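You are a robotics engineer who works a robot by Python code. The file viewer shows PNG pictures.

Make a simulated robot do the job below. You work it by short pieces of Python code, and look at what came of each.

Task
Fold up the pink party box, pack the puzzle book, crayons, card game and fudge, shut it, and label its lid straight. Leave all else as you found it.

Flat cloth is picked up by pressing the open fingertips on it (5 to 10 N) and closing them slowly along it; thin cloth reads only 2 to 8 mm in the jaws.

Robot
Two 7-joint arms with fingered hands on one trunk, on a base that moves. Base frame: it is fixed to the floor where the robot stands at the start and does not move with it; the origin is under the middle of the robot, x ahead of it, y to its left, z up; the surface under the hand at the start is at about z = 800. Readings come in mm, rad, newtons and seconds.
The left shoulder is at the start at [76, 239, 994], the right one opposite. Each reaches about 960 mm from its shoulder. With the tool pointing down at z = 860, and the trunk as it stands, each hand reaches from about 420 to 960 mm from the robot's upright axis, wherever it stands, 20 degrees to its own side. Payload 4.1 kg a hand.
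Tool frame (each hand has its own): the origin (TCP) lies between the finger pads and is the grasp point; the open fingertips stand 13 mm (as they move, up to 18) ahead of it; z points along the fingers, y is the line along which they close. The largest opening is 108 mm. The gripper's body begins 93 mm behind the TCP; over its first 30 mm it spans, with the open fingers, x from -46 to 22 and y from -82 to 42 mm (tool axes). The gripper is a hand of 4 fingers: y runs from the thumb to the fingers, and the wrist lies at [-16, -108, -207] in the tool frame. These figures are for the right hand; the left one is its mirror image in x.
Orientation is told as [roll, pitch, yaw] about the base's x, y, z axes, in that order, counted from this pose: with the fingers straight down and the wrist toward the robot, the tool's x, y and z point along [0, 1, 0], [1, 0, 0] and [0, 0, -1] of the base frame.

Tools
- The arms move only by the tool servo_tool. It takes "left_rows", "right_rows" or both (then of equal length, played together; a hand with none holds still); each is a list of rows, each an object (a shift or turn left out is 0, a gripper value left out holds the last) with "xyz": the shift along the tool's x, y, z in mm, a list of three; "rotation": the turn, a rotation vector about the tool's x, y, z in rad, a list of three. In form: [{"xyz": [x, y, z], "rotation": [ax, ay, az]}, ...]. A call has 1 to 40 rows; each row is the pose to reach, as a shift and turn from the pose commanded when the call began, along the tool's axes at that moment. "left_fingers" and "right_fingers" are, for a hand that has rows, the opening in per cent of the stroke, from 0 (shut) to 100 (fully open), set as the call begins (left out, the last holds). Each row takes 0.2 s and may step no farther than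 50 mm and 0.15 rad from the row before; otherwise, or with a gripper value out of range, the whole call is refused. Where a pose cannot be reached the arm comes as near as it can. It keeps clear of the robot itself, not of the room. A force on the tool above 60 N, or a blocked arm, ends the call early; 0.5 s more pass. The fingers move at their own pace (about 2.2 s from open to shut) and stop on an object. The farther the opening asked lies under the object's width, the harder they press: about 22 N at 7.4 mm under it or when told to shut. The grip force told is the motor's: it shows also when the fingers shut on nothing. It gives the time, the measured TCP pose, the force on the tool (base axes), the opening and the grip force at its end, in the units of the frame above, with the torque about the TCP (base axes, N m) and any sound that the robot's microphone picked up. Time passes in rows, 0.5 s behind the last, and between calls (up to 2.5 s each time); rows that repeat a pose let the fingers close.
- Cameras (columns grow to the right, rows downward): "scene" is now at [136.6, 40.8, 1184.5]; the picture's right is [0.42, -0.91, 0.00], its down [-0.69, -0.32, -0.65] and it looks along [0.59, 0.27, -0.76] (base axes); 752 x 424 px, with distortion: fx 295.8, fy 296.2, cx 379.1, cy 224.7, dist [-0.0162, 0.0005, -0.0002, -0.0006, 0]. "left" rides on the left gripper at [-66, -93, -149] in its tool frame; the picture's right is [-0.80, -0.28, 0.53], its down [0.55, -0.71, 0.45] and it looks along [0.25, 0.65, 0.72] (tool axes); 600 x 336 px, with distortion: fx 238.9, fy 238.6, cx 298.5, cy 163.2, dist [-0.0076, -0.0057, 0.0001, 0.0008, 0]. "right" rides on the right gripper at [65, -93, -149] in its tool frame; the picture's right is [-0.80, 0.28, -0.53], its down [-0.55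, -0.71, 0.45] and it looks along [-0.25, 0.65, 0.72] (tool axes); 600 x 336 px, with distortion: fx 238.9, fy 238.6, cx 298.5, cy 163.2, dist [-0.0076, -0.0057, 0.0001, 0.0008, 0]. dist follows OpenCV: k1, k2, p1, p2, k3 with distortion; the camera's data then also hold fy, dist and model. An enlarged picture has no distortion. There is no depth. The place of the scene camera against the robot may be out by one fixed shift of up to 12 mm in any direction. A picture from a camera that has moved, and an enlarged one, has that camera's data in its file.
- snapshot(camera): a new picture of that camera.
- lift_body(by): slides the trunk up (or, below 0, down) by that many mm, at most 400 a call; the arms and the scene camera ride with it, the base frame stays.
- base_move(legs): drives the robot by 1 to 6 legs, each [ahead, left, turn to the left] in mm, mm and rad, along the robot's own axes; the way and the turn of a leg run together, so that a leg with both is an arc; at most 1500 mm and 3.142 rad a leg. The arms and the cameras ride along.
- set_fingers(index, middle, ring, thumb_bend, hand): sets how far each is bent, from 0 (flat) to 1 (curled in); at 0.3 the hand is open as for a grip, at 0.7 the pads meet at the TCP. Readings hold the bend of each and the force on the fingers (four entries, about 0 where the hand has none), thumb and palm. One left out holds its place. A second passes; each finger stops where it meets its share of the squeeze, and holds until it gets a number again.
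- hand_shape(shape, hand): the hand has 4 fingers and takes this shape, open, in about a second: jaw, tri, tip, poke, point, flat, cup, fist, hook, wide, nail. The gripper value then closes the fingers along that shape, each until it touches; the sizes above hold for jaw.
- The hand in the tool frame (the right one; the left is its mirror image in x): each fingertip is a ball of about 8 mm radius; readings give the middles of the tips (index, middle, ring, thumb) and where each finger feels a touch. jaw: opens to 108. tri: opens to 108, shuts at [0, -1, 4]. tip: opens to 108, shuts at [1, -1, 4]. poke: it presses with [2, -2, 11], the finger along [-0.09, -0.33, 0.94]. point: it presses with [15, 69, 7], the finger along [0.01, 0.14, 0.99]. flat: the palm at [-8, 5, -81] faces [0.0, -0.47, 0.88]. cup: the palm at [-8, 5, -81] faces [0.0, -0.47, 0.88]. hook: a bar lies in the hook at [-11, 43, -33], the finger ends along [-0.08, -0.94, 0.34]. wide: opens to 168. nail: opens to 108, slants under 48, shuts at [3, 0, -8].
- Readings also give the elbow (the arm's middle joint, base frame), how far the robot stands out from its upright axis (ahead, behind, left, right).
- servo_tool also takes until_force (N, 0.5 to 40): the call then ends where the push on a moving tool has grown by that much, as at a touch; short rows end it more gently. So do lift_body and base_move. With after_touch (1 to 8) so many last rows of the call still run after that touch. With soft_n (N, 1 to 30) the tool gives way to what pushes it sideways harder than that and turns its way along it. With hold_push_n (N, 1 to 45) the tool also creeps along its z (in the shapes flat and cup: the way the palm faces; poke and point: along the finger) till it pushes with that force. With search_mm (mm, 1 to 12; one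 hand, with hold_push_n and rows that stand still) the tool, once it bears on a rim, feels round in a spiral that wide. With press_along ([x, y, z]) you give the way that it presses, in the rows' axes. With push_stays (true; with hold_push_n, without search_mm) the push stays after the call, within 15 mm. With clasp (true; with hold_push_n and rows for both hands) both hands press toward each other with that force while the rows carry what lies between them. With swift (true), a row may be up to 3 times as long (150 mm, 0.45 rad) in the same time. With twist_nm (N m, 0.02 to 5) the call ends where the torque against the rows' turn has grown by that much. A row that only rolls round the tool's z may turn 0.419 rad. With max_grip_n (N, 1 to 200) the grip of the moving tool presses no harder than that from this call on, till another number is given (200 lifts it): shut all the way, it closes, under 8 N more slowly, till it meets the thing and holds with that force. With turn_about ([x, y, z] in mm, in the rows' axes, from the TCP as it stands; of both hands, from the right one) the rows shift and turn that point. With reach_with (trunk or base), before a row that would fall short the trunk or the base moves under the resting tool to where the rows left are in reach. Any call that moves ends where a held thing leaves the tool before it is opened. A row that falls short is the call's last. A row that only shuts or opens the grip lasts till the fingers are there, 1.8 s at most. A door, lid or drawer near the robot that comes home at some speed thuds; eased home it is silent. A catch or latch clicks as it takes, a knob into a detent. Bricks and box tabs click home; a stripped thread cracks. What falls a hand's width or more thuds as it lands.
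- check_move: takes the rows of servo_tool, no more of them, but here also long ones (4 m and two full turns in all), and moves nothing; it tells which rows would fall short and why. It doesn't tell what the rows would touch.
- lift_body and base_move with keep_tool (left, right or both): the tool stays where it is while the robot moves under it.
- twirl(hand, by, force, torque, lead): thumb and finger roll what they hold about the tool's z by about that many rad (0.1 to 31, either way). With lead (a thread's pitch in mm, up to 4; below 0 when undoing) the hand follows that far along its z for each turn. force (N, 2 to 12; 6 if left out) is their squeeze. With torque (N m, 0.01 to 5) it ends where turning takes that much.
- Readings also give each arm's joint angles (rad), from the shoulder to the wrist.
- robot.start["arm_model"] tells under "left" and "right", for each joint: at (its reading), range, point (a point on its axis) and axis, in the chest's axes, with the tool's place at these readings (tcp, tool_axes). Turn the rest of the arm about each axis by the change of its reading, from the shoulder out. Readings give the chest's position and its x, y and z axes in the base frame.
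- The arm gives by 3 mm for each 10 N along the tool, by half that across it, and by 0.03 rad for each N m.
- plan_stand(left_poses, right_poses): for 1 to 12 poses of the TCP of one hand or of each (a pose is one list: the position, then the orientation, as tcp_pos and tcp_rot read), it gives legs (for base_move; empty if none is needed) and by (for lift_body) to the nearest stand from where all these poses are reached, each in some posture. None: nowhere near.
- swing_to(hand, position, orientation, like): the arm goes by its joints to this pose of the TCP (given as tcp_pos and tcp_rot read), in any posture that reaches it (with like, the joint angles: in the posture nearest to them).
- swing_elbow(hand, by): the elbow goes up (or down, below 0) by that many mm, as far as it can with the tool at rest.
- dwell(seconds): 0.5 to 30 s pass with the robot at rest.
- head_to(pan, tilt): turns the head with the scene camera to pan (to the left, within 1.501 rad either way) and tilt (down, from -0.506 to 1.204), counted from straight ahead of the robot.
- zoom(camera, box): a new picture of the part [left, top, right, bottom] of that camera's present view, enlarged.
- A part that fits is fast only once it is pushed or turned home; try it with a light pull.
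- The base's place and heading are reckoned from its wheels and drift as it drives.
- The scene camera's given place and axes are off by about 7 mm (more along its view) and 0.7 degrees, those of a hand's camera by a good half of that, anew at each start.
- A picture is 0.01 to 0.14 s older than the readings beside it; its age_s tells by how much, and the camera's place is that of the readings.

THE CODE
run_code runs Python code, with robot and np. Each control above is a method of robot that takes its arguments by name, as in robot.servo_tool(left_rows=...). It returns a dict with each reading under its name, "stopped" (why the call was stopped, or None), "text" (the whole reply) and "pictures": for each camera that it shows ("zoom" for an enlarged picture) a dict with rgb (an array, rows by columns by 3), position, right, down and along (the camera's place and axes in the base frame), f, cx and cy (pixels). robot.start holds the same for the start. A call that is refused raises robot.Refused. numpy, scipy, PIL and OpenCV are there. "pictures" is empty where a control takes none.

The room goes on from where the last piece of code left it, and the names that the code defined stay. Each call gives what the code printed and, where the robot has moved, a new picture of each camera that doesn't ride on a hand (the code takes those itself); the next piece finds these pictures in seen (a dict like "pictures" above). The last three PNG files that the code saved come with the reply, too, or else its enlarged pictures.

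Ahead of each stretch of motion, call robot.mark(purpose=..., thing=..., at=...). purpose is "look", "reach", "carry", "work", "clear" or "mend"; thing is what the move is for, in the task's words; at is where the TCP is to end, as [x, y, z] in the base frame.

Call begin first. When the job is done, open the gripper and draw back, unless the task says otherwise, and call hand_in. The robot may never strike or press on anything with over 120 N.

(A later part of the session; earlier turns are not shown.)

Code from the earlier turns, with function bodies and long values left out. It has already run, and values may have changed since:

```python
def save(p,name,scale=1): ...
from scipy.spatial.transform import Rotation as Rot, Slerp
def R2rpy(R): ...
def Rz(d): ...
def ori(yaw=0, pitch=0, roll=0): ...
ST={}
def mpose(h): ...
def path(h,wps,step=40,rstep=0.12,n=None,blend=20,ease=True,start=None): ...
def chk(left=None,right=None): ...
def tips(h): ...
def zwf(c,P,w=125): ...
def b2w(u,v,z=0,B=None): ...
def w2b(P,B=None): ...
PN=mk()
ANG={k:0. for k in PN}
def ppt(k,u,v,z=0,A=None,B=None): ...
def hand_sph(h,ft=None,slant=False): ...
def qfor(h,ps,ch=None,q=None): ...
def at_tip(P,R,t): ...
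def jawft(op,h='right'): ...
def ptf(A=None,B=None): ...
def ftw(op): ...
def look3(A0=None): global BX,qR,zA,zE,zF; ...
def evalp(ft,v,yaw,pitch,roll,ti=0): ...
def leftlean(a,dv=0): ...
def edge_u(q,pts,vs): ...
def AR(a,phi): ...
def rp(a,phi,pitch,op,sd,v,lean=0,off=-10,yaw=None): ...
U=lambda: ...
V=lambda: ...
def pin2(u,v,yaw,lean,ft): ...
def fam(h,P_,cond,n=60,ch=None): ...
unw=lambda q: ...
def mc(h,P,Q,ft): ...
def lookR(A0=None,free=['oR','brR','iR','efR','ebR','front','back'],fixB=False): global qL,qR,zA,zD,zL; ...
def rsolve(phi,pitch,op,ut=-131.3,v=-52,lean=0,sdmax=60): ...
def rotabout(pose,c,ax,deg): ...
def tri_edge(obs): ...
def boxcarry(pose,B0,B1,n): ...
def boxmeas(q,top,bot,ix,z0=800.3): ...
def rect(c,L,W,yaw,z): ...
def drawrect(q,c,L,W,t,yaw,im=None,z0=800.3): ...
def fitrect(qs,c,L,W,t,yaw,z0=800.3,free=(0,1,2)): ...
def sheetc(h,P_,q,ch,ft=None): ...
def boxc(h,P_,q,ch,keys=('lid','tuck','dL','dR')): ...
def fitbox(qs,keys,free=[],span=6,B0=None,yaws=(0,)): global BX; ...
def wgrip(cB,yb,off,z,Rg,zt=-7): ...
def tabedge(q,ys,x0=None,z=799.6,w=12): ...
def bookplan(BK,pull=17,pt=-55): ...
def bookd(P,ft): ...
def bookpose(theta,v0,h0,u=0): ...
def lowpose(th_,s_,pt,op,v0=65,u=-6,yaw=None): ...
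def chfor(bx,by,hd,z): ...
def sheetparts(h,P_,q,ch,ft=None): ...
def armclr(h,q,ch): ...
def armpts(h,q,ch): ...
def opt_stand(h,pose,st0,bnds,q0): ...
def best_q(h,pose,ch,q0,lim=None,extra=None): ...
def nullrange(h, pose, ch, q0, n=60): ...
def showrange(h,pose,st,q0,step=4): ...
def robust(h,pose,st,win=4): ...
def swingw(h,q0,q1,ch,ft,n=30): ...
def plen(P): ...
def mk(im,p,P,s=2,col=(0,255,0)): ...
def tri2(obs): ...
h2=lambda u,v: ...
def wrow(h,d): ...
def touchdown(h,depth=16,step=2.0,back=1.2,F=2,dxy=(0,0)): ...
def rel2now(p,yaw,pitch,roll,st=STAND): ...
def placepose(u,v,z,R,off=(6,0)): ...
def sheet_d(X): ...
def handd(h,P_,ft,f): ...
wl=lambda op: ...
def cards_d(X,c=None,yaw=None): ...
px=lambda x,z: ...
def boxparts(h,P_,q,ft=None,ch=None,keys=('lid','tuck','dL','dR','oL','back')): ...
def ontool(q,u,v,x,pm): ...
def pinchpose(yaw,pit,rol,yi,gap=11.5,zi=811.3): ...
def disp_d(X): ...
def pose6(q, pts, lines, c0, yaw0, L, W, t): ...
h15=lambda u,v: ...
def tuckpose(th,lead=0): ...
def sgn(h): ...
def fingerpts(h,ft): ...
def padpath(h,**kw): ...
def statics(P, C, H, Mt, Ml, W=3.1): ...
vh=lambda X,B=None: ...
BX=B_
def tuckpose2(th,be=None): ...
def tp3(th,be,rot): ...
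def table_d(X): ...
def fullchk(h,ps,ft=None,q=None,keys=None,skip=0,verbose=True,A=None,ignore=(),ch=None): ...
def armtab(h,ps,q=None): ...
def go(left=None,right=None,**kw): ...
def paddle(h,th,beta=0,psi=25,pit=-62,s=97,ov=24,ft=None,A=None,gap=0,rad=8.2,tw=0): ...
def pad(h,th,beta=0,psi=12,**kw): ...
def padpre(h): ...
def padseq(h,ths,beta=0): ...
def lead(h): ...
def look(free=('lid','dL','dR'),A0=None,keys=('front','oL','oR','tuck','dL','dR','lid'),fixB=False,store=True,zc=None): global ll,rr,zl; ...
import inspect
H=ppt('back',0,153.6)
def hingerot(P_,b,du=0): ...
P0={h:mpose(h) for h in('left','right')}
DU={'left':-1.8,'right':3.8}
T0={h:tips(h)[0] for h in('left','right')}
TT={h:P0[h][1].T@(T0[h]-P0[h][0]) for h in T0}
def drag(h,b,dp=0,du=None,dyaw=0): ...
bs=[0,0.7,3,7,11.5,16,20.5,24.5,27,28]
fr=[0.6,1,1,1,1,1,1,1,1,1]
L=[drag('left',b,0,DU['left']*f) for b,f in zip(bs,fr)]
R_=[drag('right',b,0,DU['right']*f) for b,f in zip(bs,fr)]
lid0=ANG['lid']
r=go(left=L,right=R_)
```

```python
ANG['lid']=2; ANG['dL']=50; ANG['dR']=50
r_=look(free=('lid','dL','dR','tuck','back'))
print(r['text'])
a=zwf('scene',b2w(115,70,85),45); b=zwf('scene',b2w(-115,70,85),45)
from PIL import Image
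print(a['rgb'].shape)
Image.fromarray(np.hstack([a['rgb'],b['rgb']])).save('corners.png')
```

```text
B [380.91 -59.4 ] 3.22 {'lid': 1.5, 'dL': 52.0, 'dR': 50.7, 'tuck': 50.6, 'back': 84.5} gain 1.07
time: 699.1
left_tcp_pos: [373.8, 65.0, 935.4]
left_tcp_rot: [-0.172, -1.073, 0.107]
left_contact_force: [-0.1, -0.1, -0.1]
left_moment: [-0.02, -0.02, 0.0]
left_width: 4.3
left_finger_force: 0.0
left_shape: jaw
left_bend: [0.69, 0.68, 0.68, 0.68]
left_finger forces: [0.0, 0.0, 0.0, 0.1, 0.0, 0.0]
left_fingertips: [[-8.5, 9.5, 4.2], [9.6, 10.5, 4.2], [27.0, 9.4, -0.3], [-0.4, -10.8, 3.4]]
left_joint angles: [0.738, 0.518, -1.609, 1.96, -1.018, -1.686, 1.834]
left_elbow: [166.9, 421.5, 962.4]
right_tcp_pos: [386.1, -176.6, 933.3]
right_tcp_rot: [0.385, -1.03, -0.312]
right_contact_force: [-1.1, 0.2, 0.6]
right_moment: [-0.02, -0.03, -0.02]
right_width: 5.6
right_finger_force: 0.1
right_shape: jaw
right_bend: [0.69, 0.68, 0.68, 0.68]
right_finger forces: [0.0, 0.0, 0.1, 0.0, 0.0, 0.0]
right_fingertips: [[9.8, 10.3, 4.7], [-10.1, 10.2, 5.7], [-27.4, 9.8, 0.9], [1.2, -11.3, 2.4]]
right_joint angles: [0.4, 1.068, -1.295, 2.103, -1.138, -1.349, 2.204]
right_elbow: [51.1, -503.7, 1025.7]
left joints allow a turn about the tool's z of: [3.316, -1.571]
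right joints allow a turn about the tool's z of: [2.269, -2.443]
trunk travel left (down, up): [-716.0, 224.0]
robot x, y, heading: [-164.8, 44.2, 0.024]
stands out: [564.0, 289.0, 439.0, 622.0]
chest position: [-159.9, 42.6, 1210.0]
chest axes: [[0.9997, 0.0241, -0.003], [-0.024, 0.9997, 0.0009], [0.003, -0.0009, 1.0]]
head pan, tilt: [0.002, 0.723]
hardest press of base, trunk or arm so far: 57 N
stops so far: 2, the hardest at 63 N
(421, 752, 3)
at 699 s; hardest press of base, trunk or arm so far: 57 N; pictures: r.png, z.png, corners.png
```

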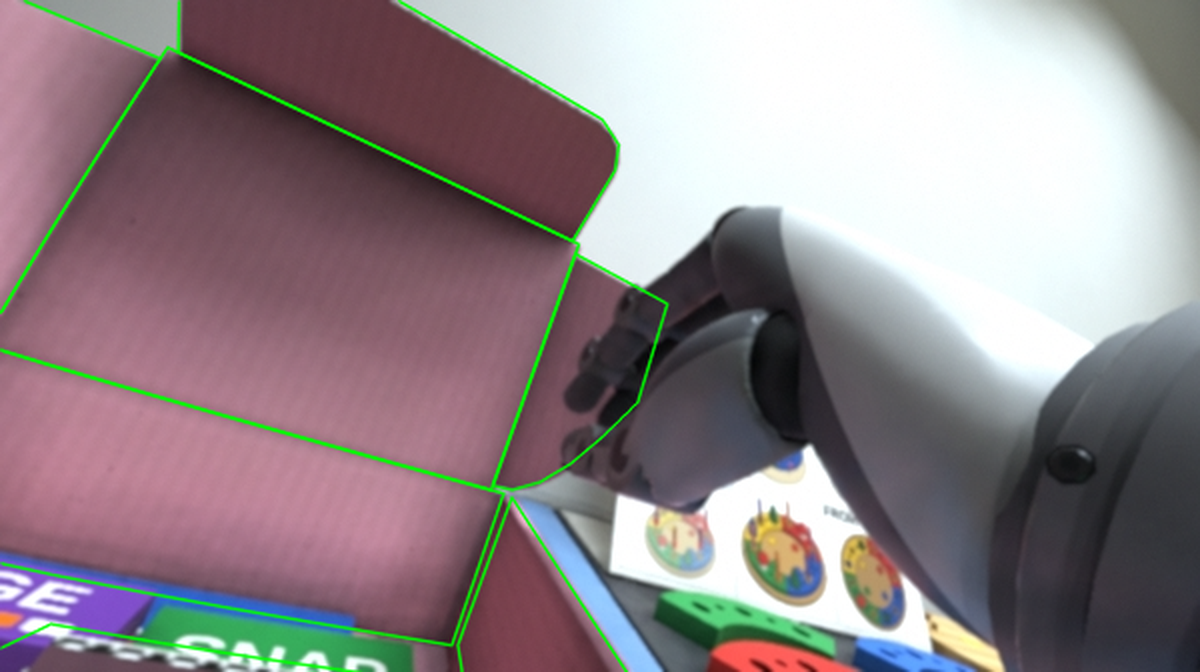

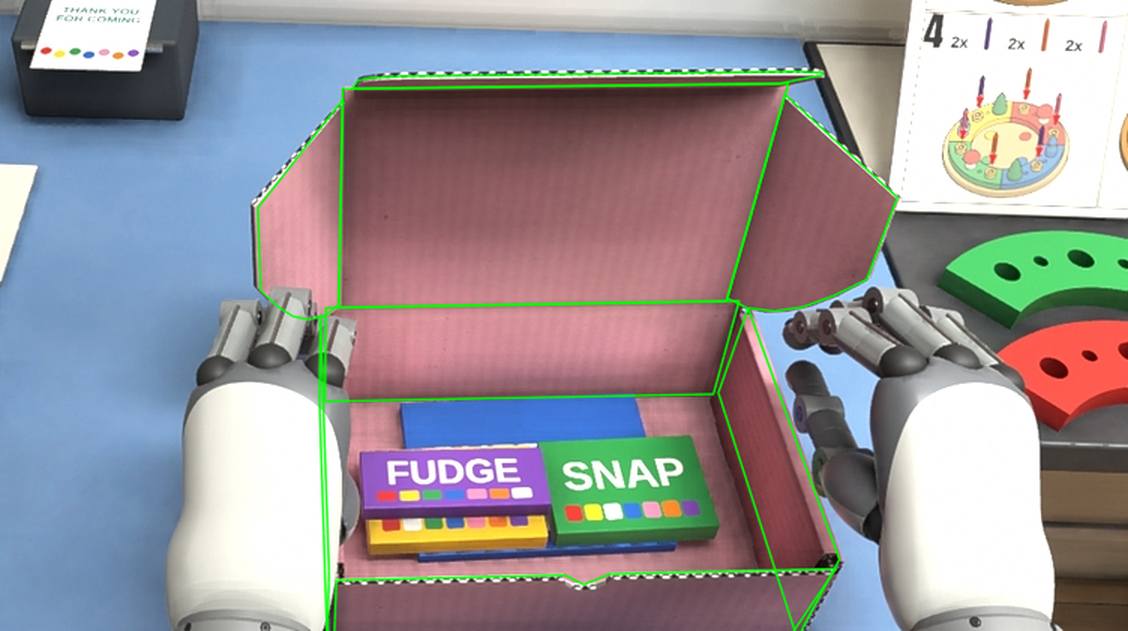

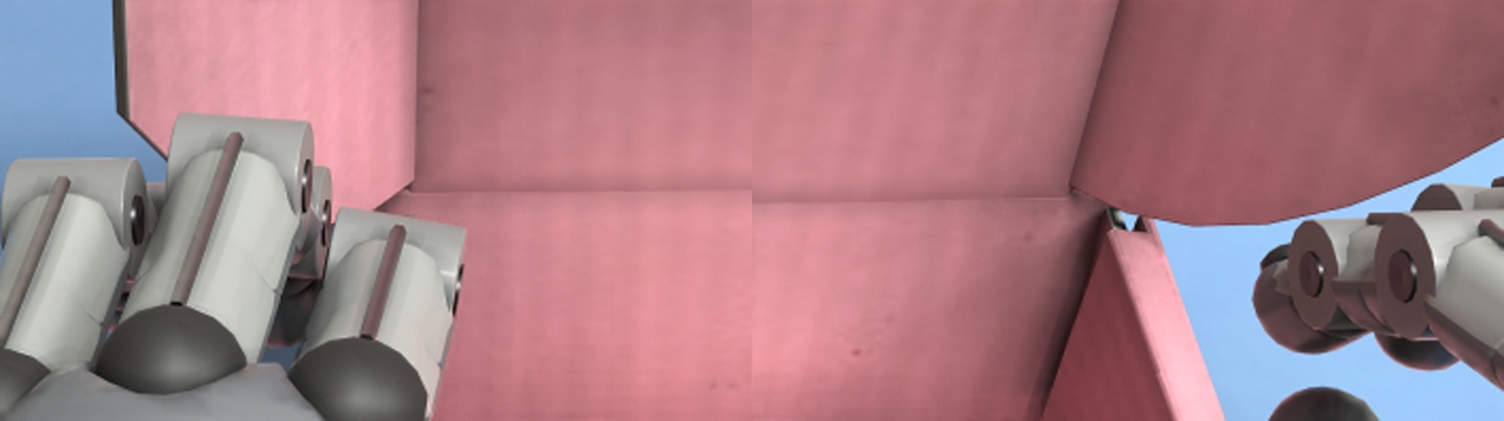

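```python
s=zwf('scene',np.array([530,480,940.]),300); save(s['rgb'],'sheet.png',2) if False else Image.fromarray(s['rgb']).resize((1504,842)).save('sheet.png')
```

```text
at 699 s; hardest press of base, trunk or arm so far: 57 N; pictures: sheet.png
```

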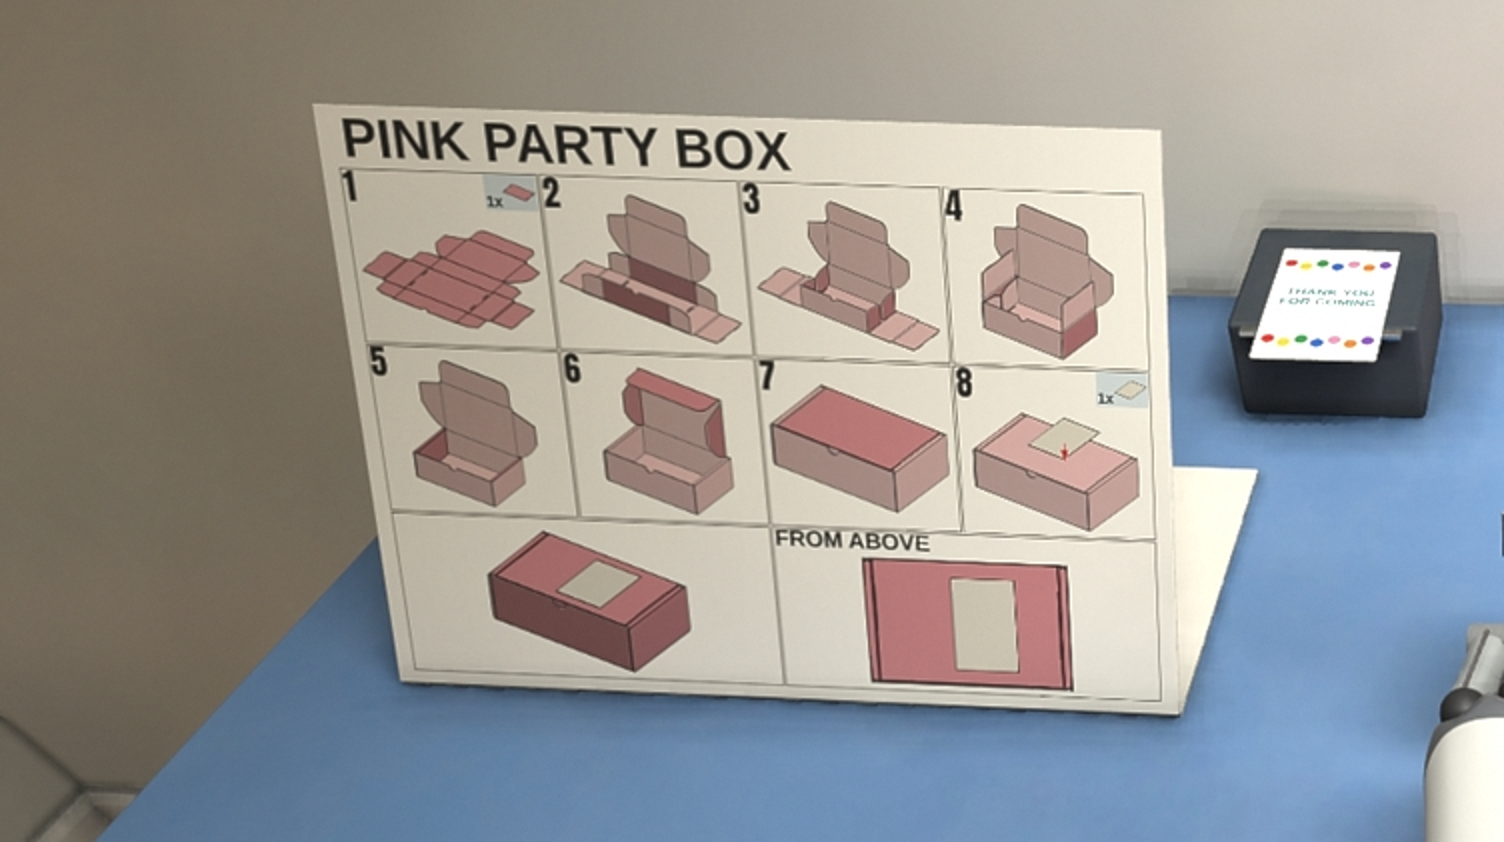

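```python
from scipy.optimize import least_squares
yb=np.degrees(BX[2]); ANG['dL']=51; ANG['dR']=51
POLY={k:np.array([[v,u] for u,v in PN[k][3]],float) for k in PN}
def psd(k,T,X):
    # returns distance to panel surface, local coords (v,u,z), in-plane signed distance (neg inside)
    R,t=T[k]; L=(np.atleast_2d(X)-t)@R; P=POLY[k]; A=P; B=np.roll(P,-1,0); E=B-A
    W_=L[:,None,:2]-A[None]; tt=np.clip((W_*E).sum(2)/(E*E).sum(1),0,1); D=np.linalg.norm(W_-tt[...,None]*E,axis=2).min(1)
    cr=((A[None,:,1]>L[:,None,1])!=(B[None,:,1]>L[:,None,1]))&(L[:,None,0]<E[None,:,0]*(L[:,None,1]-A[None,:,1])/np.where(E[:,1]==0,1e-9,E[:,1])[None]+A[None,:,0])
    ins=cr.sum(1)%2==1; sd=np.where(ins,-D,D)
    return np.hypot(np.maximum(sd,0),L[:,2])-1.5,L,sd
def HS(h,op=None,ft=None):
    S=hand_sph(h,jawft(op,h) if ft is None else ft); return np.array([s[0] for s in S]),np.array([s[1] for s in S]),np.array([s[2] for s in S])
def lidA(L,tau,fl=94,fr=None): return {'lid':L-ANG['back'],'tuck':tau,'dL':fl,'dR':fl if fr is None else fr}
def cfit(h,op,frames,R0,verbose=True,wori=6,wsm=14):
    A_,r_,nm=HS(h,op); ft=jawft(op,h); sg=sgn(h); kf='dL' if h=='left' else 'dR'; side=('oL','iL') if h=='left' else ('oR','iR')
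    Ts=[ptf(lidA(f[0],f[1],f[2])) for f in frames]
    tipm=np.array([n.endswith('_tip') and not n.startswith('thumb') for n in nm]); thm=nm=='thumb_tip'
    def poses(x): return [(x[6*i:6*i+3],Rot.from_rotvec(x[6*i+3:6*i+6]/100).as_matrix()@R0) for i in range(len(frames))]
    def res(x,info=False):
        out=[]; ps=poses(x); inf=[]
        for i,((p,R),T,f) in enumerate(zip(ps,Ts,frames)):
            X=p+A_@R.T; tp=p+ft@R.T
            d,Lc,sd=psd(kf,T,tp[3]); dd=abs(Lc[0,1])-110
            out+=[5*(Lc[0,2]+1.5+7.5),2*max(0,sd[0]+16),1.5*max(0,34-dd)]
            d2,L2,sd2=psd('tuck',T,tp[:3]); gap=-L2[:,2]-1.5-8
            out+=[5*(gap[0]-f[4]),0.7*(L2[0,0]-304.2-f[3]),2*max(0,abs(L2[0,1])-88)]
            cl={}
            for k in('lid','tuck',kf)+side+('back','front'):
                D=psd(k,T,X)[0]-r_
                need=np.full(len(D),10.)
                if k=='tuck': need[tipm]=-1; need[np.isin(nm,['index','middle','ring'])]=4
                if k=='lid': need[tipm]=0
                if k==kf: need[thm]=-1.5
                out+=list(1.0*np.maximum(0,need-D)); j=np.argmin(D-need); cl[k]=(round(D[j]),str(nm[j]))
            out+=list(wori*x[6*i+3:6*i+6]/100)
            if i: out+=list(wsm*(x[6*i+3:6*i+6]-x[6*i-3:6*i])/100)
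            inf.append((f,'thumb s,d',(Lc[0,0]-153.6).round(),dd.round(),'fing u',L2[:,1].round(),'a',(L2[:,0]-304.2).round(),'gap',gap.round(),cl))
        return inf if info else np.array(out)
    x0=[]
    for T,f in zip(Ts,frames):
        R_,t_=T[kf]; x0+=list(R_@np.array([153.6+100,sg*150,-9])+t_-R0@ft[3])+[0,0,0]
    s=least_squares(res,np.array(x0),max_nfev=60); ps=poses(s.x)
    if verbose:
        for p,i in zip(ps,res(s.x,True)): print(p[0].round(),np.degrees(R2rpy(p[1])).round(),i)
    return s.cost,ps
FR=[(86,51,51,30,8),(86,51,94,40,0),(100,60,94,33,0),(112,63,94,26,0),(124,62,94,18,0)]
import time; t0=time.time()
for op in(60,75):
    c,ps=cfit('left',op,FR,ori(yb-40,-55,0)); print(op,c,time.time()-t0)
    fullchk('left',ps,ft=jawft(op,'left'),keys=['front'])
```

```text
[ 455.   61. 1030.] [ -5. -53. -56.] ((86, 51, 51, 30, 8), 'thumb s,d', np.float64(117.0), np.float64(32.0), 'fing u', array([ 89.,  97., 108.]), 'a', array([26., 14.,  4.]), 'gap', array([ 8., 19., 30.]), {'lid': (24, 'thumb_tip'), 'tuck': (8, 'index_tip'), 'dL': (9, 'thumb'), 'oL': (108, 'thumb_tip'), 'iL': (110, 'thumb_tip'), 'back': (110, 'thumb_tip'), 'front': (186, 'thumb_tip')})
[ 441.   43. 1031.] [ -2. -58. -52.] ((86, 51, 94, 40, 0), 'thumb s,d', np.float64(115.0), np.float64(34.0), 'fing u', array([73., 83., 96.]), 'a', array([40., 28., 20.]), 'gap', array([-0., 11., 22.]), {'lid': (25, 'thumb_tip'), 'tuck': (0, 'index_tip'), 'dL': (-1, 'thumb_tip'), 'oL': (107, 'thumb_tip'), 'iL': (107, 'thumb_tip'), 'back': (110, 'thumb_tip'), 'front': (161, 'cam')})
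[ 400.   40. 1015.] [  3. -60. -53.] ((100, 60, 94, 33, 0), 'thumb s,d', np.float64(110.0), np.float64(48.0), 'fing u', array([74., 85., 98.]), 'a', array([33., 19.,  8.]), 'gap', array([ 0.,  6., 13.]), {'lid': (14, 'ring_tip'), 'tuck': (0, 'index_tip'), 'dL': (-1, 'thumb_tip'), 'oL': (90, 'thumb_tip'), 'iL': (90, 'thumb_tip'), 'back': (110, 'thumb_tip'), 'front': (129, 'thumb')})
[374.  39. 997.] [  9. -63. -58.] ((112, 63, 94, 26, 0), 'thumb s,d', np.float64(109.0), np.float64(52.0), 'fing u', array([ 75.,  86., 100.]), 'a', array([26., 11., -1.]), 'gap', array([-0.,  3.,  7.]), {'lid': (7, 'middle_tip'), 'tuck': (0, 'index_tip'), 'dL': (-1, 'thumb_tip'), 'oL': (71, 'thumb_tip'), 'iL': (71, 'thumb_tip'), 'back': (111, 'thumb_tip'), 'front': (99, 'thumb')})
[356.  39. 977.] [ 17. -67. -66.] ((124, 62, 94, 18, 0), 'thumb s,d', np.float64(109.0), np.float64(52.0), 'fing u', array([ 77.,  88., 101.]), 'a', array([ 17.,   2., -10.]), 'gap', array([-0.,  1.,  4.]), {'lid': (11, 'middle'), 'tuck': (0, 'index_tip'), 'dL': (-1, 'thumb_tip'), 'oL': (51, 'thumb_tip'), 'iL': (51, 'thumb_tip'), 'back': (111, 'thumb_tip'), 'front': (73, 'thumb')})
60 23.37195074631344 2.8651838302612305
   left 5 err 0.322 mg 0.0 [(73, 'front', 'thumb', 4), (83, 'table', 'fore', 4), (137, 'room', 'fore', 0)] q [ 0.7   0.89 -1.28  1.93 -1.7  -0.59  2.52]
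[ 452.   62. 1023.] [ -6. -58. -55.] ((86, 51, 51, 30, 8), 'thumb s,d', np.float64(101.0), np.float64(35.0), 'fing u', array([ 88.,  96., 107.]), 'a', array([30., 17.,  7.]), 'gap', array([ 8., 19., 30.]), {'lid': (26, 'thumb_tip'), 'tuck': (8, 'index_tip'), 'dL': (9, 'thumb'), 'oL': (94, 'thumb_tip'), 'iL': (95, 'thumb_tip'), 'back': (96, 'thumb_tip'), 'front': (175, 'thumb_tip')})
[ 440.   37. 1025.] [  0. -57. -56.] ((86, 51, 94, 40, 0), 'thumb s,d', np.float64(103.0), np.float64(35.0), 'fing u', array([63., 72., 85.]), 'a', array([40., 29., 20.]), 'gap', array([ 0., 12., 23.]), {'lid': (26, 'thumb_tip'), 'tuck': (4, 'index'), 'dL': (-1, 'thumb_tip'), 'oL': (95, 'thumb_tip'), 'iL': (95, 'thumb_tip'), 'back': (99, 'thumb_tip'), 'front': (157, 'cam')})
[ 400.   33. 1010.] [  9. -57. -60.] ((100, 60, 94, 33, 0), 'thumb s,d', np.float64(101.0), np.float64(49.0), 'fing u', array([60., 70., 83.]), 'a', array([33., 19.,  8.]), 'gap', array([-0.,  7., 15.]), {'lid': (16, 'middle_tip'), 'tuck': (0, 'index_tip'), 'dL': (-1, 'thumb_tip'), 'oL': (80, 'thumb_tip'), 'iL': (80, 'thumb_tip'), 'back': (102, 'thumb_tip'), 'front': (123, 'thumb')})
[376.  30. 994.] [ 18. -57. -69.] ((112, 63, 94, 26, 0), 'thumb s,d', np.float64(102.0), np.float64(52.0), 'fing u', array([57., 66., 79.]), 'a', array([26., 10., -2.]), 'gap', array([ 0.,  5., 12.]), {'lid': (8, 'middle_tip'), 'tuck': (0, 'index_tip'), 'dL': (-1, 'thumb_tip'), 'oL': (64, 'thumb_tip'), 'iL': (64, 'thumb_tip'), 'back': (104, 'thumb_tip'), 'front': (97, 'thumb')})
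[358.  27. 976.] [ 25. -56. -76.] ((124, 62, 94, 18, 0), 'thumb s,d', np.float64(105.0), np.float64(52.0), 'fing u', array([54., 63., 75.]), 'a', array([ 17.,   1., -12.]), 'gap', array([0., 4., 9.]), {'lid': (3, 'middle_tip'), 'tuck': (0, 'index_tip'), 'dL': (-1, 'thumb_tip'), 'oL': (47, 'thumb_tip'), 'iL': (47, 'thumb_tip'), 'back': (107, 'thumb_tip'), 'front': (75, 'thumb')})
75 16.073382266742748 4.442354202270508
   left 5 err 0.539 mg 0.0 [(75, 'front', 'thumb', 4), (117, 'table', 'fore', 4), (133, 'room', 'fore', 1)] q [ 1.1   0.94 -1.71  1.98 -1.41 -0.72  2.35]
at 699 s; hardest press of base, trunk or arm so far: 57 N; pictures: none, as the robot has not moved
```

```python
for h in('left','right'): print([j['range'] for j in robot.start['arm_model'][h]['joints']] if 'joints' in robot.start['arm_model'][h] else robot.start['arm_model'][h])
for o in qfor('left',ps): print(o[0].round(2),round(o[1],3),o[2].round(),round(o[3],2))
```

```text
{'at': [0.2995, 1.62403, 0.3728, 2.11377, 1.58284, -1.57865, 0.63844], 'range': [[-1.15192, 2.96706], [-0.40143, 2.56563], [-2.56563, 2.56563], [0.03491, 2.51327], [-2.86234, 2.86234], [-2.00713, 2.00713], [-3.00197, 3.00197]], 'point': [[66.4, 163.5, 0.9], [72.8, 236.8, 2.0], [81.1, 351.1, 9.6], [125.0, 614.8, 46.7], [206.7, 577.0, 110.4], [379.8, 495.1, 244.4], [413.2, 495.3, 200.7]], 'axis': [[0.0011, -0.9547, -0.2976], [0.9545, -0.0878, 0.2851], [-0.0718, -0.9952, -0.0661], [0.6174, 0.0077, -0.7866], [-0.6337, 0.5974, -0.4915], [-0.4736, -0.8019, -0.3643], [-0.6067, -0.0028, 0.7949]], 'slides': [False, False, False, False, False, False, False], 'tcp': [489.3, 479.6, 38.1], 'tool_axes': [[-0.0003, 1.0, 0.0033], [1.0, 0.0003, 0.0061], [0.0061, 0.0033, -1.0]]}
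{'at': [1.82736, 0.53669, -1.09397, 1.46119, -1.91498, 1.65719, -1.87728], 'range': [[-1.15192, 2.96706], [-0.40143, 2.56563], [-2.56563, 2.56563], [0.03491, 2.51327], [-2.86234, 2.86234], [-2.00713, 2.00713], [-3.00197, 3.00197]], 'point': [[66.4, -167.8, 0.2], [87.4, -233.4, 26.2], [195.2, -250.8, 61.5], [449.6, -260.9, 151.1], [498.5, -168.8, 186.8], [491.0, 64.1, 206.3], [524.3, 64.2, 162.5]], 'axis': [[-0.0011, -0.956, 0.2935], [0.2571, -0.2838, -0.9238], [0.9392, -0.1519, 0.308], [-0.3329, -0.1824, 0.9252], [0.1866, 0.949, 0.2542], [-0.7578, 0.3037, -0.5775], [0.6068, 0.0027, -0.7948]], 'slides': [False, False, False, False, False, False, False], 'tcp': [600.5, 81.0, 0.0], 'tool_axes': [[0.0, 1.0, 0.0034], [1.0, 0.0, 0.0063], [0.0063, 0.0034, -1.0]]}
[ 1.24  1.09 -1.65  1.79 -1.52 -0.57  2.97] 0.539 [ 169.  563. 1156.] 0.0
[ 1.24  0.97 -1.64  1.81 -1.48 -0.55  2.89] 0.0 [ 217.  520. 1189.] 0.09
[ 1.15  0.97 -1.65  1.94 -1.32 -0.64  2.53] 0.0 [ 207.  526. 1161.] 0.44
[ 1.12  0.95 -1.68  1.98 -1.35 -0.7   2.41] 0.0 [ 205.  525. 1148.] 0.51
[ 1.1   0.94 -1.71  1.98 -1.41 -0.72  2.35] 0.0 [ 203.  524. 1137.] 0.5
at 699 s; hardest press of base, trunk or arm so far: 57 N; pictures: none, as the robot has not moved
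```

```python
CF={}
for op in(70,85):
  for yw,pt in((-10,-62),(-22,-55),(-22,-40)):
    c,ps=cfit('left',op,FR,ori(yb+yw,pt,0),verbose=False,wori=14,wsm=18); CF[op,yw,pt]=ps
    print(op,yw,pt,round(c,1),[np.degrees(R2rpy(p[1])).round().tolist() for p in ps])
    pp=path('left',ps,step=25,rstep=0.08)
    fullchk('left',pp,ft=jawft(op,'left'),keys=['front'])
```

```text
70 -10 -62 213.2 [[3.0, -50.0, -53.0], [4.0, -55.0, -38.0], [24.0, -67.0, -48.0], [47.0, -73.0, -68.0], [66.0, -73.0, -85.0]]
   left 26 err 0.002 mg 0.35 [(12, 'table', 'fore', 25), (42, 'front', 'thumb', 0), (157, 'room', 'fore', 12)] q [ 0.89  0.65 -1.76  1.85 -1.42 -1.45  1.9 ]
70 -22 -55 144.4 [[1.0, -50.0, -53.0], [5.0, -53.0, -44.0], [21.0, -61.0, -54.0], [35.0, -62.0, -67.0], [43.0, -61.0, -75.0]]
   left 23 err 0.001 mg 0.35 [(42, 'front', 'thumb', 0), (66, 'table', 'fore', 22), (150, 'room', 'fore', 12)] q [ 0.98  0.8  -1.75  2.02 -1.27 -1.13  1.91]
70 -22 -40 197.3 [[1.0, -49.0, -52.0], [5.0, -52.0, -44.0], [21.0, -55.0, -56.0], [31.0, -56.0, -65.0], [37.0, -58.0, -72.0]]
   left 22 err 0.001 mg 0.35 [(42, 'front', 'thumb', 0), (66, 'table', 'fore', 0), (153, 'room', 'fore', 12)] q [ 1.04  0.83 -1.78  2.06 -1.19 -1.06  1.93]
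85 -10 -62 863.5 [[83.0, -71.0, -76.0], [1.0, -74.0, -21.0], [-6.0, -76.0, -31.0], [24.0, -81.0, -62.0], [72.0, -80.0, -109.0]]
   left 27 err 0.002 mg 0.28 [(-6, 'table', 'fore', 26), (13, 'front', 'cam', 9), (150, 'room', 'fore', 26)] q [ 0.94  0.72 -1.77  1.71 -1.64 -1.37  2.41]
85 -22 -55 173.9 [[2.0, -52.0, -50.0], [7.0, -47.0, -51.0], [25.0, -57.0, -62.0], [40.0, -60.0, -75.0], [49.0, -58.0, -83.0]]
   left 22 err 0.001 mg 0.35 [(36, 'front', 'thumb', 0), (65, 'table', 'fore', 0), (163, 'room', 'fore', 11)] q [ 1.02  0.8  -1.78  1.98 -1.31 -1.07  1.93]
85 -22 -40 215.8 [[2.0, -52.0, -49.0], [9.0, -45.0, -52.0], [24.0, -50.0, -64.0], [34.0, -49.0, -72.0], [38.0, -48.0, -76.0]]
   left 21 err 0.001 mg 0.35 [(36, 'front', 'thumb', 0), (65, 'table', 'fore', 0), (165, 'room', 'fore', 11)] q [ 1.18  0.84 -1.86  2.11 -1.02 -0.98  1.8 ]
at 699 s; hardest press of base, trunk or arm so far: 57 N; pictures: none, as the robot has not moved
```

```python
OP=72
c,KL=cfit('left',OP,FR,ori(yb-25,-55,0),verbose=True,wori=9,wsm=30)
ftL=jawft(OP,'left')
fullchk('left',path('left',KL,step=25,rstep=0.08),ft=ftL,keys=['front'])
K0=KL[0]
pre=(K0[0]+U()*22+V()*8+[0,0,8],K0[1])
mid=(np.array([405,135,1000.]),Rot.from_rotvec(0.55*Rot.from_matrix(K0[1]@mpose('left')[1].T).as_rotvec()).as_matrix()@mpose('left')[1])
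pre2=(K0[0]+U()*55+V()*0+[0,0,10],K0[1])
pl=path('left',[mid,pre2,pre],step=30,rstep=0.1,blend=30)
n=len(pl); fts=[jawft(min(OP,4+9*(i+1)),'left') for i in range(n)]
fullchk('left',pl,ft=fts)
pR=pad('right',44,0); 
wr=[(mpose('right')[0]-U()*45+V()*8+[0,0,14],pR[1]),(pR[0]-U()*16-V()*14,pR[1]),(pR[0]-U()*4,pR[1])]
pr=path('right',wr,n=n,blend=20)
fullchk('right',pr,ft=jawft(4,'right'))
print(pR[0],n)
```

```text
[ 452.   61. 1025.] [ -1. -58. -56.] ((86, 51, 51, 30, 8), 'thumb s,d', np.float64(105.0), np.float64(34.0), 'fing u', array([ 88.,  97., 109.]), 'a', array([30., 18.,  9.]), 'gap', array([ 8., 20., 31.]), {'lid': (25, 'thumb_tip'), 'tuck': (8, 'index_tip'), 'dL': (7, 'thumb'), 'oL': (97, 'thumb_tip'), 'iL': (98, 'thumb_tip'), 'back': (99, 'thumb_tip'), 'front': (171, 'cam')})
[ 440.   38. 1027.] [  4. -57. -56.] ((86, 51, 94, 40, 0), 'thumb s,d', np.float64(106.0), np.float64(35.0), 'fing u', array([64., 75., 88.]), 'a', array([40., 30., 22.]), 'gap', array([ 0., 12., 23.]), {'lid': (26, 'thumb_tip'), 'tuck': (3, 'index'), 'dL': (-1, 'thumb_tip'), 'oL': (98, 'thumb_tip'), 'iL': (98, 'thumb_tip'), 'back': (102, 'thumb_tip'), 'front': (152, 'cam')})
[ 399.   34. 1011.] [ 11. -58. -60.] ((100, 60, 94, 33, 0), 'thumb s,d', np.float64(103.0), np.float64(49.0), 'fing u', array([62., 73., 86.]), 'a', array([33., 20., 10.]), 'gap', array([-0.,  8., 16.]), {'lid': (16, 'middle_tip'), 'tuck': (0, 'index_tip'), 'dL': (-1, 'thumb_tip'), 'oL': (82, 'thumb_tip'), 'iL': (82, 'thumb_tip'), 'back': (104, 'thumb_tip'), 'front': (123, 'thumb')})
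[376.  31. 995.] [ 20. -58. -67.] ((112, 63, 94, 26, 0), 'thumb s,d', np.float64(104.0), np.float64(52.0), 'fing u', array([59., 70., 83.]), 'a', array([25., 10., -1.]), 'gap', array([ 0.,  5., 12.]), {'lid': (8, 'middle_tip'), 'tuck': (0, 'index_tip'), 'dL': (-1, 'thumb_tip'), 'oL': (66, 'thumb_tip'), 'iL': (66, 'thumb_tip'), 'back': (106, 'thumb_tip'), 'front': (97, 'thumb')})
[358.  29. 977.] [ 27. -57. -73.] ((124, 62, 94, 18, 0), 'thumb s,d', np.float64(107.0), np.float64(52.0), 'fing u', array([57., 68., 81.]), 'a', array([ 16.,   1., -12.]), 'gap', array([0., 4., 9.]), {'lid': (3, 'middle_tip'), 'tuck': (0, 'index_tip'), 'dL': (-1, 'thumb_tip'), 'oL': (49, 'thumb_tip'), 'iL': (49, 'thumb_tip'), 'back': (109, 'thumb_tip'), 'front': (74, 'thumb')})
   left 21 err 0.205 mg 0.0 [(41, 'front', 'thumb', 0), (63, 'table', 'fore', 1), (129, 'room', 'fore', 13)] q [ 1.16  0.9  -1.84  2.01 -1.31 -0.9   2.26]
   left 13 err 0.406 mg 0.0 [(-2, 'dL', 'index_tip', 3), (19, 'tuck', 'index_tip', 12), (31, 'lid', 'index_tip', 12), (41, 'oL', 'thumb_tip', 0), (43, 'iL', 'thumb_tip', 0)] q [ 1.31  1.11 -1.74  1.8  -1.51 -0.62  2.97]
   right 13 err 0.002 mg 0.38 [(6, 'dR', 'index_tip', 6), (35, 'oR', 'thumb_tip', 0), (36, 'iR', 'thumb_tip', 0), (53, 'front', 'thumb', 0), (56, 'lid', 'index_tip', 12)] q [ 0.47  1.2  -1.23  2.02 -1.04 -1.2   2.35]
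[ 443.24 -228.9   958.59] 13
at 699 s; hardest press of base, trunk or arm so far: 57 N; pictures: none, as the robot has not moved
```

```python
def approachL(K0,out=55):
    pre=(K0[0]+U()*20+V()*8+[0,0,6],K0[1]); m0=mpose('left')
    Rm=lambda f:Rot.from_rotvec(f*Rot.from_matrix(K0[1]@m0[1].T).as_rotvec()).as_matrix()@m0[1]
    return path('left',[(np.array([385,125,975.]),Rm(0.4)),(K0[0]+U()*out+V()*(-5)+[0,0,8],Rm(0.9)),pre],step=30,rstep=0.1,blend=30)
CF={}
for yw,pt,rl in[(-35,-45,0),(-35,-30,0),(-45,-40,0),(-45,-25,0),(-25,-40,-15),(-10,-35,-30),(-30,-20,-20),(-40,-40,15)]:
    c,ps=cfit('left',OP,FR,ori(yb+yw,pt,rl),verbose=False,wori=9,wsm=30); CF[yw,pt,rl]=ps
    print((yw,pt,rl),round(c,1),[np.degrees(R2rpy(p[1])).round().tolist() for p in ps])
    pa=approachL(ps[0]); pp=pa+path('left',ps,step=25,rstep=0.08,start=pa[-1])
    o=qfor('left',pp); print('    err',round(max(k[1] for k in o),3),'mg',round(min(k[3] for k in o),2),'q7max',round(max(k[0][6] for k in o),2),'q6',round(max(k[0][5] for k in o),2))
```

```text
(-35, -45, 0) 55.7 [[-4.0, -50.0, -53.0], [0.0, -50.0, -55.0], [6.0, -51.0, -59.0], [13.0, -52.0, -66.0], [17.0, -54.0, -72.0]]
    err 0.291 mg 0.0 q7max 2.97 q6 -0.09
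(-35, -30, 0) 84.1 [[-3.0, -50.0, -52.0], [3.0, -50.0, -55.0], [9.0, -51.0, -59.0], [15.0, -52.0, -66.0], [20.0, -54.0, -71.0]]
    err 0.027 mg 0.0 q7max 2.97 q6 -0.21
(-45, -40, 0) 36.5 [[-4.0, -49.0, -55.0], [-1.0, -49.0, -57.0], [3.0, -50.0, -61.0], [8.0, -51.0, -66.0], [12.0, -53.0, -71.0]]
    err 0.366 mg 0.0 q7max 2.97 q6 -0.08
(-45, -25, 0) 69.5 [[-2.0, -48.0, -59.0], [0.0, -48.0, -60.0], [3.0, -49.0, -62.0], [7.0, -51.0, -66.0], [10.0, -53.0, -71.0]]
    err 0.353 mg 0.0 q7max 2.97 q6 -0.1
(-25, -40, -15) 72.9 [[-5.0, -54.0, -54.0], [-2.0, -54.0, -54.0], [3.0, -54.0, -58.0], [11.0, -54.0, -66.0], [16.0, -54.0, -71.0]]
    err 0.318 mg 0.0 q7max 2.97 q6 -0.27
(-10, -35, -30) 118.4 [[-7.0, -50.0, -53.0], [-6.0, -51.0, -52.0], [-1.0, -53.0, -57.0], [7.0, -53.0, -65.0], [11.0, -53.0, -70.0]]
    err 0.373 mg 0.0 q7max 2.97 q6 -0.08
(-30, -20, -20) 108.9 [[-11.0, -48.0, -52.0], [-9.0, -48.0, -53.0], [-5.0, -49.0, -58.0], [1.0, -50.0, -65.0], [5.0, -52.0, -71.0]]
    err 0.337 mg 0.0 q7max 2.97 q6 0.39
(-40, -40, 15) 79.2 [[1.0, -50.0, -53.0], [10.0, -51.0, -55.0], [18.0, -53.0, -60.0], [27.0, -54.0, -68.0], [32.0, -56.0, -73.0]]
    err 0.002 mg 0.18 q7max 2.79 q6 -0.33
at 699 s; hardest press of base, trunk or arm so far: 57 N; pictures: none, as the robot has not moved
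```

```python
src=inspect.getsource(cfit).replace("out+=[5*(gap[0]-f[4]),0.7*(L2[0,0]-304.2-f[3]),2*max(0,abs(L2[0,1])-88)]","out+=([5*(gap[0]-f[4]),0.7*(L2[0,0]-304.2-f[3]),2*max(0,abs(L2[0,1])-88)] if f[3] else [2*min(0,gap[0]-f[4]),0.3*(dd-45),0.3*(Lc[0,0]-153.6-103)])").replace('def cfit','def cfit2')
exec(src)
FR=[(86,51,51,None,8),(86,51,94,38,0),(100,60,94,31,0),(112,63,94,24,0),(124,62,94,16,0)]
CF={}
for OP in(66,76):
  for yw,pt,rl in[(-40,-40,15),(-45,-45,20),(-50,-40,25),(-35,-50,15)]:
    c,ps=cfit2('left',OP,FR,ori(yb+yw,pt,rl),verbose=False,wori=12,wsm=35); CF[OP,yw,pt,rl]=ps
    print((OP,yw,pt,rl),round(c,1),[np.degrees(R2rpy(p[1])).round().tolist() for p in ps])
    pa=approachL(ps[0]); pp=pa+path('left',ps,step=25,rstep=0.08,start=pa[-1])
    o=qfor('left',pp); print('    err',round(max(k[1] for k in o),3),'mg',round(min(k[3] for k in o),2),'q7max',round(max(k[0][6] for k in o),2),'q6',round(max(k[0][5] for k in o),2))
```

```text
(66, -40, -40, 15) 114.4 [[-2.0, -58.0, -39.0], [6.0, -55.0, -46.0], [14.0, -57.0, -52.0], [22.0, -59.0, -60.0], [27.0, -61.0, -66.0]]
    err 0.0 mg 0.34 q7max 2.5 q6 -0.69
(66, -45, -45, 20) 109.6 [[4.0, -55.0, -39.0], [12.0, -54.0, -46.0], [27.0, -57.0, -59.0], [35.0, -59.0, -65.0], [40.0, -61.0, -70.0]]
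    err 0.0 mg 0.32 q7max 2.2 q6 -0.8
(66, -50, -40, 25) 120.1 [[2.0, -50.0, -52.0], [11.0, -52.0, -55.0], [18.0, -54.0, -59.0], [24.0, -56.0, -65.0], [29.0, -58.0, -70.0]]
    err 0.001 mg 0.26 q7max 2.72 q6 -0.36
(66, -35, -50, 15) 104.9 [[0.0, -57.0, -38.0], [7.0, -55.0, -44.0], [17.0, -57.0, -52.0], [27.0, -59.0, -62.0], [33.0, -61.0, -68.0]]
    err 0.0 mg 0.33 q7max 2.35 q6 -0.75
(76, -40, -40, 15) 107.2 [[6.0, -47.0, -49.0], [12.0, -48.0, -54.0], [20.0, -50.0, -60.0], [26.0, -51.0, -67.0], [30.0, -53.0, -71.0]]
    err 0.0 mg 0.3 q7max 2.23 q6 -0.51
(76, -45, -45, 20) 95.4 [[9.0, -48.0, -49.0], [14.0, -47.0, -53.0], [22.0, -50.0, -60.0], [29.0, -51.0, -67.0], [34.0, -52.0, -73.0]]
    err 0.0 mg 0.3 q7max 2.14 q6 -0.59
(76, -50, -40, 25) 103.4 [[6.0, -45.0, -55.0], [13.0, -47.0, -57.0], [20.0, -49.0, -61.0], [27.0, -50.0, -67.0], [31.0, -53.0, -72.0]]
    err 0.0 mg 0.31 q7max 2.38 q6 -0.32
(76, -35, -50, 15) 126.6 [[17.0, -54.0, -52.0], [16.0, -50.0, -52.0], [26.0, -52.0, -60.0], [35.0, -53.0, -68.0], [39.0, -54.0, -73.0]]
    err 0.0 mg 0.32 q7max 2.13 q6 -0.77
at 699 s; hardest press of base, trunk or arm so far: 57 N; pictures: none, as the robot has not moved
```

```python
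OP=76; R0L=ori(yb-45,-45,20)
c,KL=cfit2('left',OP,FR,R0L,verbose=True,wori=12,wsm=35)
pl=approachL(KL[0]); n=len(pl)
fts=[jawft(min(OP,4+9*(i+1)),'left') for i in range(n)]
fullchk('left',pl,ft=fts); fullchk('left',pl,ft=[jawft(min(OP,4+9*max(0,i-1)),'left') for i in range(n)]);fullchk('left',pl,ft=[jawft(min(OP,4+9*(i+3)),'left') for i in range(n)])
pR=pad('right',46,0)
wr=[(mpose('right')[0]-U()*52+V()*4+[0,0,14],pR[1]),(pR[0]-U()*18-V()*12,pR[1]),(pR[0]-U()*4,pR[1])]
pr=path('right',wr,n=n,blend=20)
fullchk('right',pr,ft=jawft(4,'right'))
chk(left=pl,right=pr)
print([p[0].round().tolist() for p in pl])
```

```text
[ 445.   67. 1028.] [  9. -48. -49.] ((86, 51, 51, None, 8), 'thumb s,d', np.float64(110.0), np.float64(53.0), 'fing u', array([ 88., 101., 115.]), 'a', array([27., 18., 14.]), 'gap', array([ 8., 19., 30.]), {'lid': (22, 'index_tip'), 'tuck': (12, 'index'), 'dL': (4, 'thumb'), 'oL': (106, 'thumb_tip'), 'iL': (108, 'thumb_tip'), 'back': (111, 'thumb_tip'), 'front': (171, 'thumb_tip')})
[ 436.   30. 1030.] [ 14. -47. -53.] ((86, 51, 94, 38, 0), 'thumb s,d', np.float64(112.0), np.float64(44.0), 'fing u', array([51., 63., 77.]), 'a', array([37., 29., 25.]), 'gap', array([ 0., 12., 23.]), {'lid': (35, 'thumb_tip'), 'tuck': (3, 'index'), 'dL': (-1, 'thumb_tip'), 'oL': (104, 'thumb_tip'), 'iL': (104, 'thumb_tip'), 'back': (111, 'thumb_tip'), 'front': (159, 'cam')})
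[ 399.   27. 1014.] [ 22. -50. -60.] ((100, 60, 94, 31, 0), 'thumb s,d', np.float64(109.0), np.float64(52.0), 'fing u', array([49., 61., 75.]), 'a', array([30., 19., 12.]), 'gap', array([ 0., 10., 19.]), {'lid': (17, 'middle_tip'), 'tuck': (0, 'index_tip'), 'dL': (-1, 'thumb_tip'), 'oL': (88, 'thumb_tip'), 'iL': (88, 'thumb_tip'), 'back': (111, 'thumb_tip'), 'front': (125, 'thumb')})
[376.  25. 997.] [ 29. -51. -67.] ((112, 63, 94, 24, 0), 'thumb s,d', np.float64(109.0), np.float64(52.0), 'fing u', array([48., 59., 73.]), 'a', array([22., 10.,  1.]), 'gap', array([ 0.,  8., 16.]), {'lid': (10, 'middle_tip'), 'tuck': (0, 'index_tip'), 'dL': (-1, 'thumb_tip'), 'oL': (71, 'thumb_tip'), 'iL': (71, 'thumb_tip'), 'back': (111, 'thumb_tip'), 'front': (99, 'thumb')})
[358.  24. 979.] [ 34. -52. -73.] ((124, 62, 94, 16, 0), 'thumb s,d', np.float64(110.0), np.float64(51.0), 'fing u', array([48., 59., 73.]), 'a', array([ 13.,  -1., -12.]), 'gap', array([-0.,  6., 13.]), {'lid': (5, 'middle_tip'), 'tuck': (0, 'index_tip'), 'dL': (-1, 'thumb_tip'), 'oL': (52, 'thumb_tip'), 'iL': (52, 'thumb_tip'), 'back': (111, 'thumb_tip'), 'front': (75, 'thumb')})
   left 10 err 0.0 mg 0.3 [(4, 'dL', 'index_tip', 3), (18, 'tuck', 'index_tip', 9), (27, 'lid', 'index_tip', 9), (42, 'oL', 'thumb_tip', 0), (45, 'iL', 'thumb_tip', 0)] q [ 1.18  1.07 -1.6   2.02 -0.83 -0.59  2.13]
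   left 10 err 0.0 mg 0.3 [(5, 'dL', 'index_tip', 4), (18, 'tuck', 'index_tip', 9), (27, 'lid', 'index_tip', 9), (46, 'oL', 'thumb_tip', 0), (48, 'iL', 'thumb_tip', 0)] q [ 1.18  1.07 -1.6   2.02 -0.83 -0.59  2.13]
   left 10 err 0.0 mg 0.3 [(1, 'dL', 'index_tip', 3), (18, 'tuck', 'index_tip', 9), (27, 'lid', 'index_tip', 9), (35, 'oL', 'thumb_tip', 0), (38, 'iL', 'thumb_tip', 0)] q [ 1.18  1.07 -1.6   2.02 -0.83 -0.59  2.13]
   right 10 err 0.002 mg 0.37 [(8, 'dR', 'index', 9), (36, 'oR', 'thumb_tip', 0), (37, 'iR', 'thumb_tip', 0), (53, 'front', 'thumb', 0), (56, 'lid', 'index_tip', 9)] q [ 0.47  1.2  -1.23  2.03 -1.04 -1.21  2.34]
every row is in reach
left fingertips at the last pose, as now bent (base frame): [[452.0, 73.0, 1036.0], [465.0, 86.0, 1039.0], [474.0, 100.0, 1043.0], [448.0, 89.0, 1023.0]]
right fingertips at the last pose, as now bent (base frame): [[450.0, -223.0, 967.0], [451.0, -242.0, 963.0], [448.0, -259.0, 962.0], [439.0, -228.0, 948.0]]
[[376.0, 78.0, 944.0], [379.0, 92.0, 953.0], [382.0, 107.0, 963.0], [387.0, 120.0, 976.0], [398.0, 124.0, 990.0], [411.0, 123.0, 1005.0], [423.0, 122.0, 1019.0], [433.0, 118.0, 1029.0], [444.0, 104.0, 1035.0], [452.0, 87.0, 1034.0]]
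at 699 s; hardest press of base, trunk or arm so far: 57 N; pictures: scene
```

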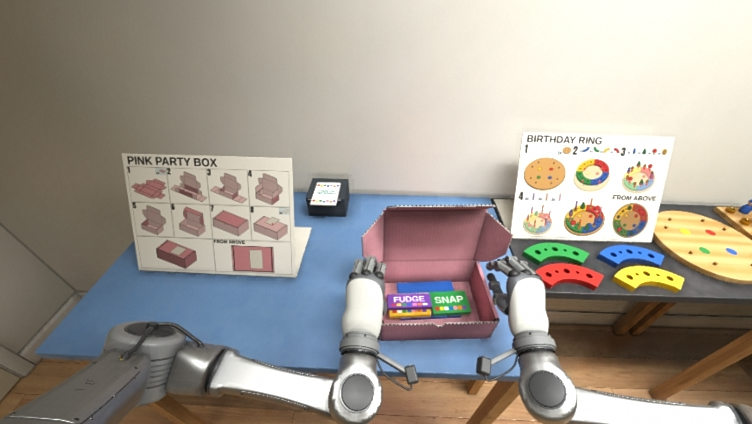

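```python
K0=KL[0]; m0=mpose('left'); pre=(K0[0]+U()*12+V()*8+[0,0,4],K0[1])
Rm=lambda f:Rot.from_rotvec(f*Rot.from_matrix(K0[1]@m0[1].T).as_rotvec()).as_matrix()@m0[1]
pl=path('left',[(np.array([374,145,972.]),Rm(0.35)),(K0[0]+U()*62+V()*(-5)+[0,0,6],Rm(0.9)),pre],step=30,rstep=0.1,blend=30); n=len(pl)
c1=min(fullchk('left',pl,ft=[jawft(min(OP,4+9*max(0,i+k)),'left') for i in range(n)]) for k in(-1,1,3))
pr=path('right',[(mpose('right')[0]-U()*56+V()*2+[0,0,14],pR[1]),(pR[0]-U()*20-V()*12,pR[1]),(pR[0]-U()*4,pR[1])],n=n,blend=20)
c2=fullchk('right',pr,ft=jawft(4,'right'))
assert c1>=8 and c2>=6
robot.mark(purpose='mend',thing='dust flaps and lid of the pink party box',at=pl[-1][0].round().tolist())
r=go(left=pl,right=pr,lf=OP)
print(ST['left_fingertips'],jawft(OP,'left'))
r_=look(free=('lid','dL','dR','tuck'))
```

```text
left 11 err 0.0 mg 0.28 [(13, 'dL', 'thumb_tip', 10), (16, 'tuck', 'index_tip', 10), (25, 'lid', 'index_tip', 10), (47, 'oL', 'thumb_tip', 0), (50, 'iL', 'thumb_tip', 0)] q [ 1.2   1.05 -1.62  2.02 -0.82 -0.61  2.13]
   left 11 err 0.0 mg 0.28 [(13, 'dL', 'middle_tip', 0), (16, 'tuck', 'index_tip', 10), (25, 'lid', 'index_tip', 10), (44, 'oL', 'thumb_tip', 0), (47, 'iL', 'thumb_tip', 0)] q [ 1.2   1.05 -1.62  2.02 -0.82 -0.61  2.13]
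   left 11 err 0.0 mg 0.28 [(9, 'dL', 'middle_tip', 0), (16, 'tuck', 'index_tip', 10), (25, 'lid', 'index_tip', 10), (37, 'oL', 'thumb_tip', 0), (41, 'iL', 'thumb_tip', 0)] q [ 1.2   1.05 -1.62  2.02 -0.82 -0.61  2.13]
   right 11 err 0.002 mg 0.37 [(8, 'dR', 'index', 10), (36, 'iR', 'thumb_tip', 0), (36, 'oR', 'thumb_tip', 0), (53, 'front', 'thumb', 0), (56, 'lid', 'index_tip', 10)] q [ 0.47  1.2  -1.23  2.03 -1.04 -1.21  2.34]
t=701.8 stopped=None
 left: p=[ 451.9   77.  1032.4] rpy=[  8.5 -47.3 -49.2] F=[-0.1, -0.2, -0.3] M=[0.03, -0.02, 0.02] w=83.3 g=0.0 ff=[0.1, 0.1, 0.1, 0.0, 0.1, 0.0]
 right: p=[ 440.3 -231.1  959.7] rpy=[ 21.9 -58.6 -17.9] F=[-0.4, -0.5, 0.3] M=[-0.04, 0.0, -0.01] w=5.6 g=0.0 ff=[0.0, 0.0, 0.0, 0.1, 0.1, 0.0]
[[-9.0, 48.0, 4.3], [8.5, 48.5, 4.0], [27.6, 48.5, 1.1], [6.8, -49.0, 3.0]] [[ -9.    48.28   4.  ]
 [ 10.    49.04   4.  ]
 [ 28.    49.04   0.  ]
 [  5.08 -48.52   2.24]]
B [380.31 -59.39] 3.18 {'lid': 1.8, 'dL': 51.3, 'dR': 51.3, 'tuck': 50.5} gain 1.023
at 702 s; hardest press of base, trunk or arm so far: 57 N; pictures: scene, l.png, r.png, z.png
```

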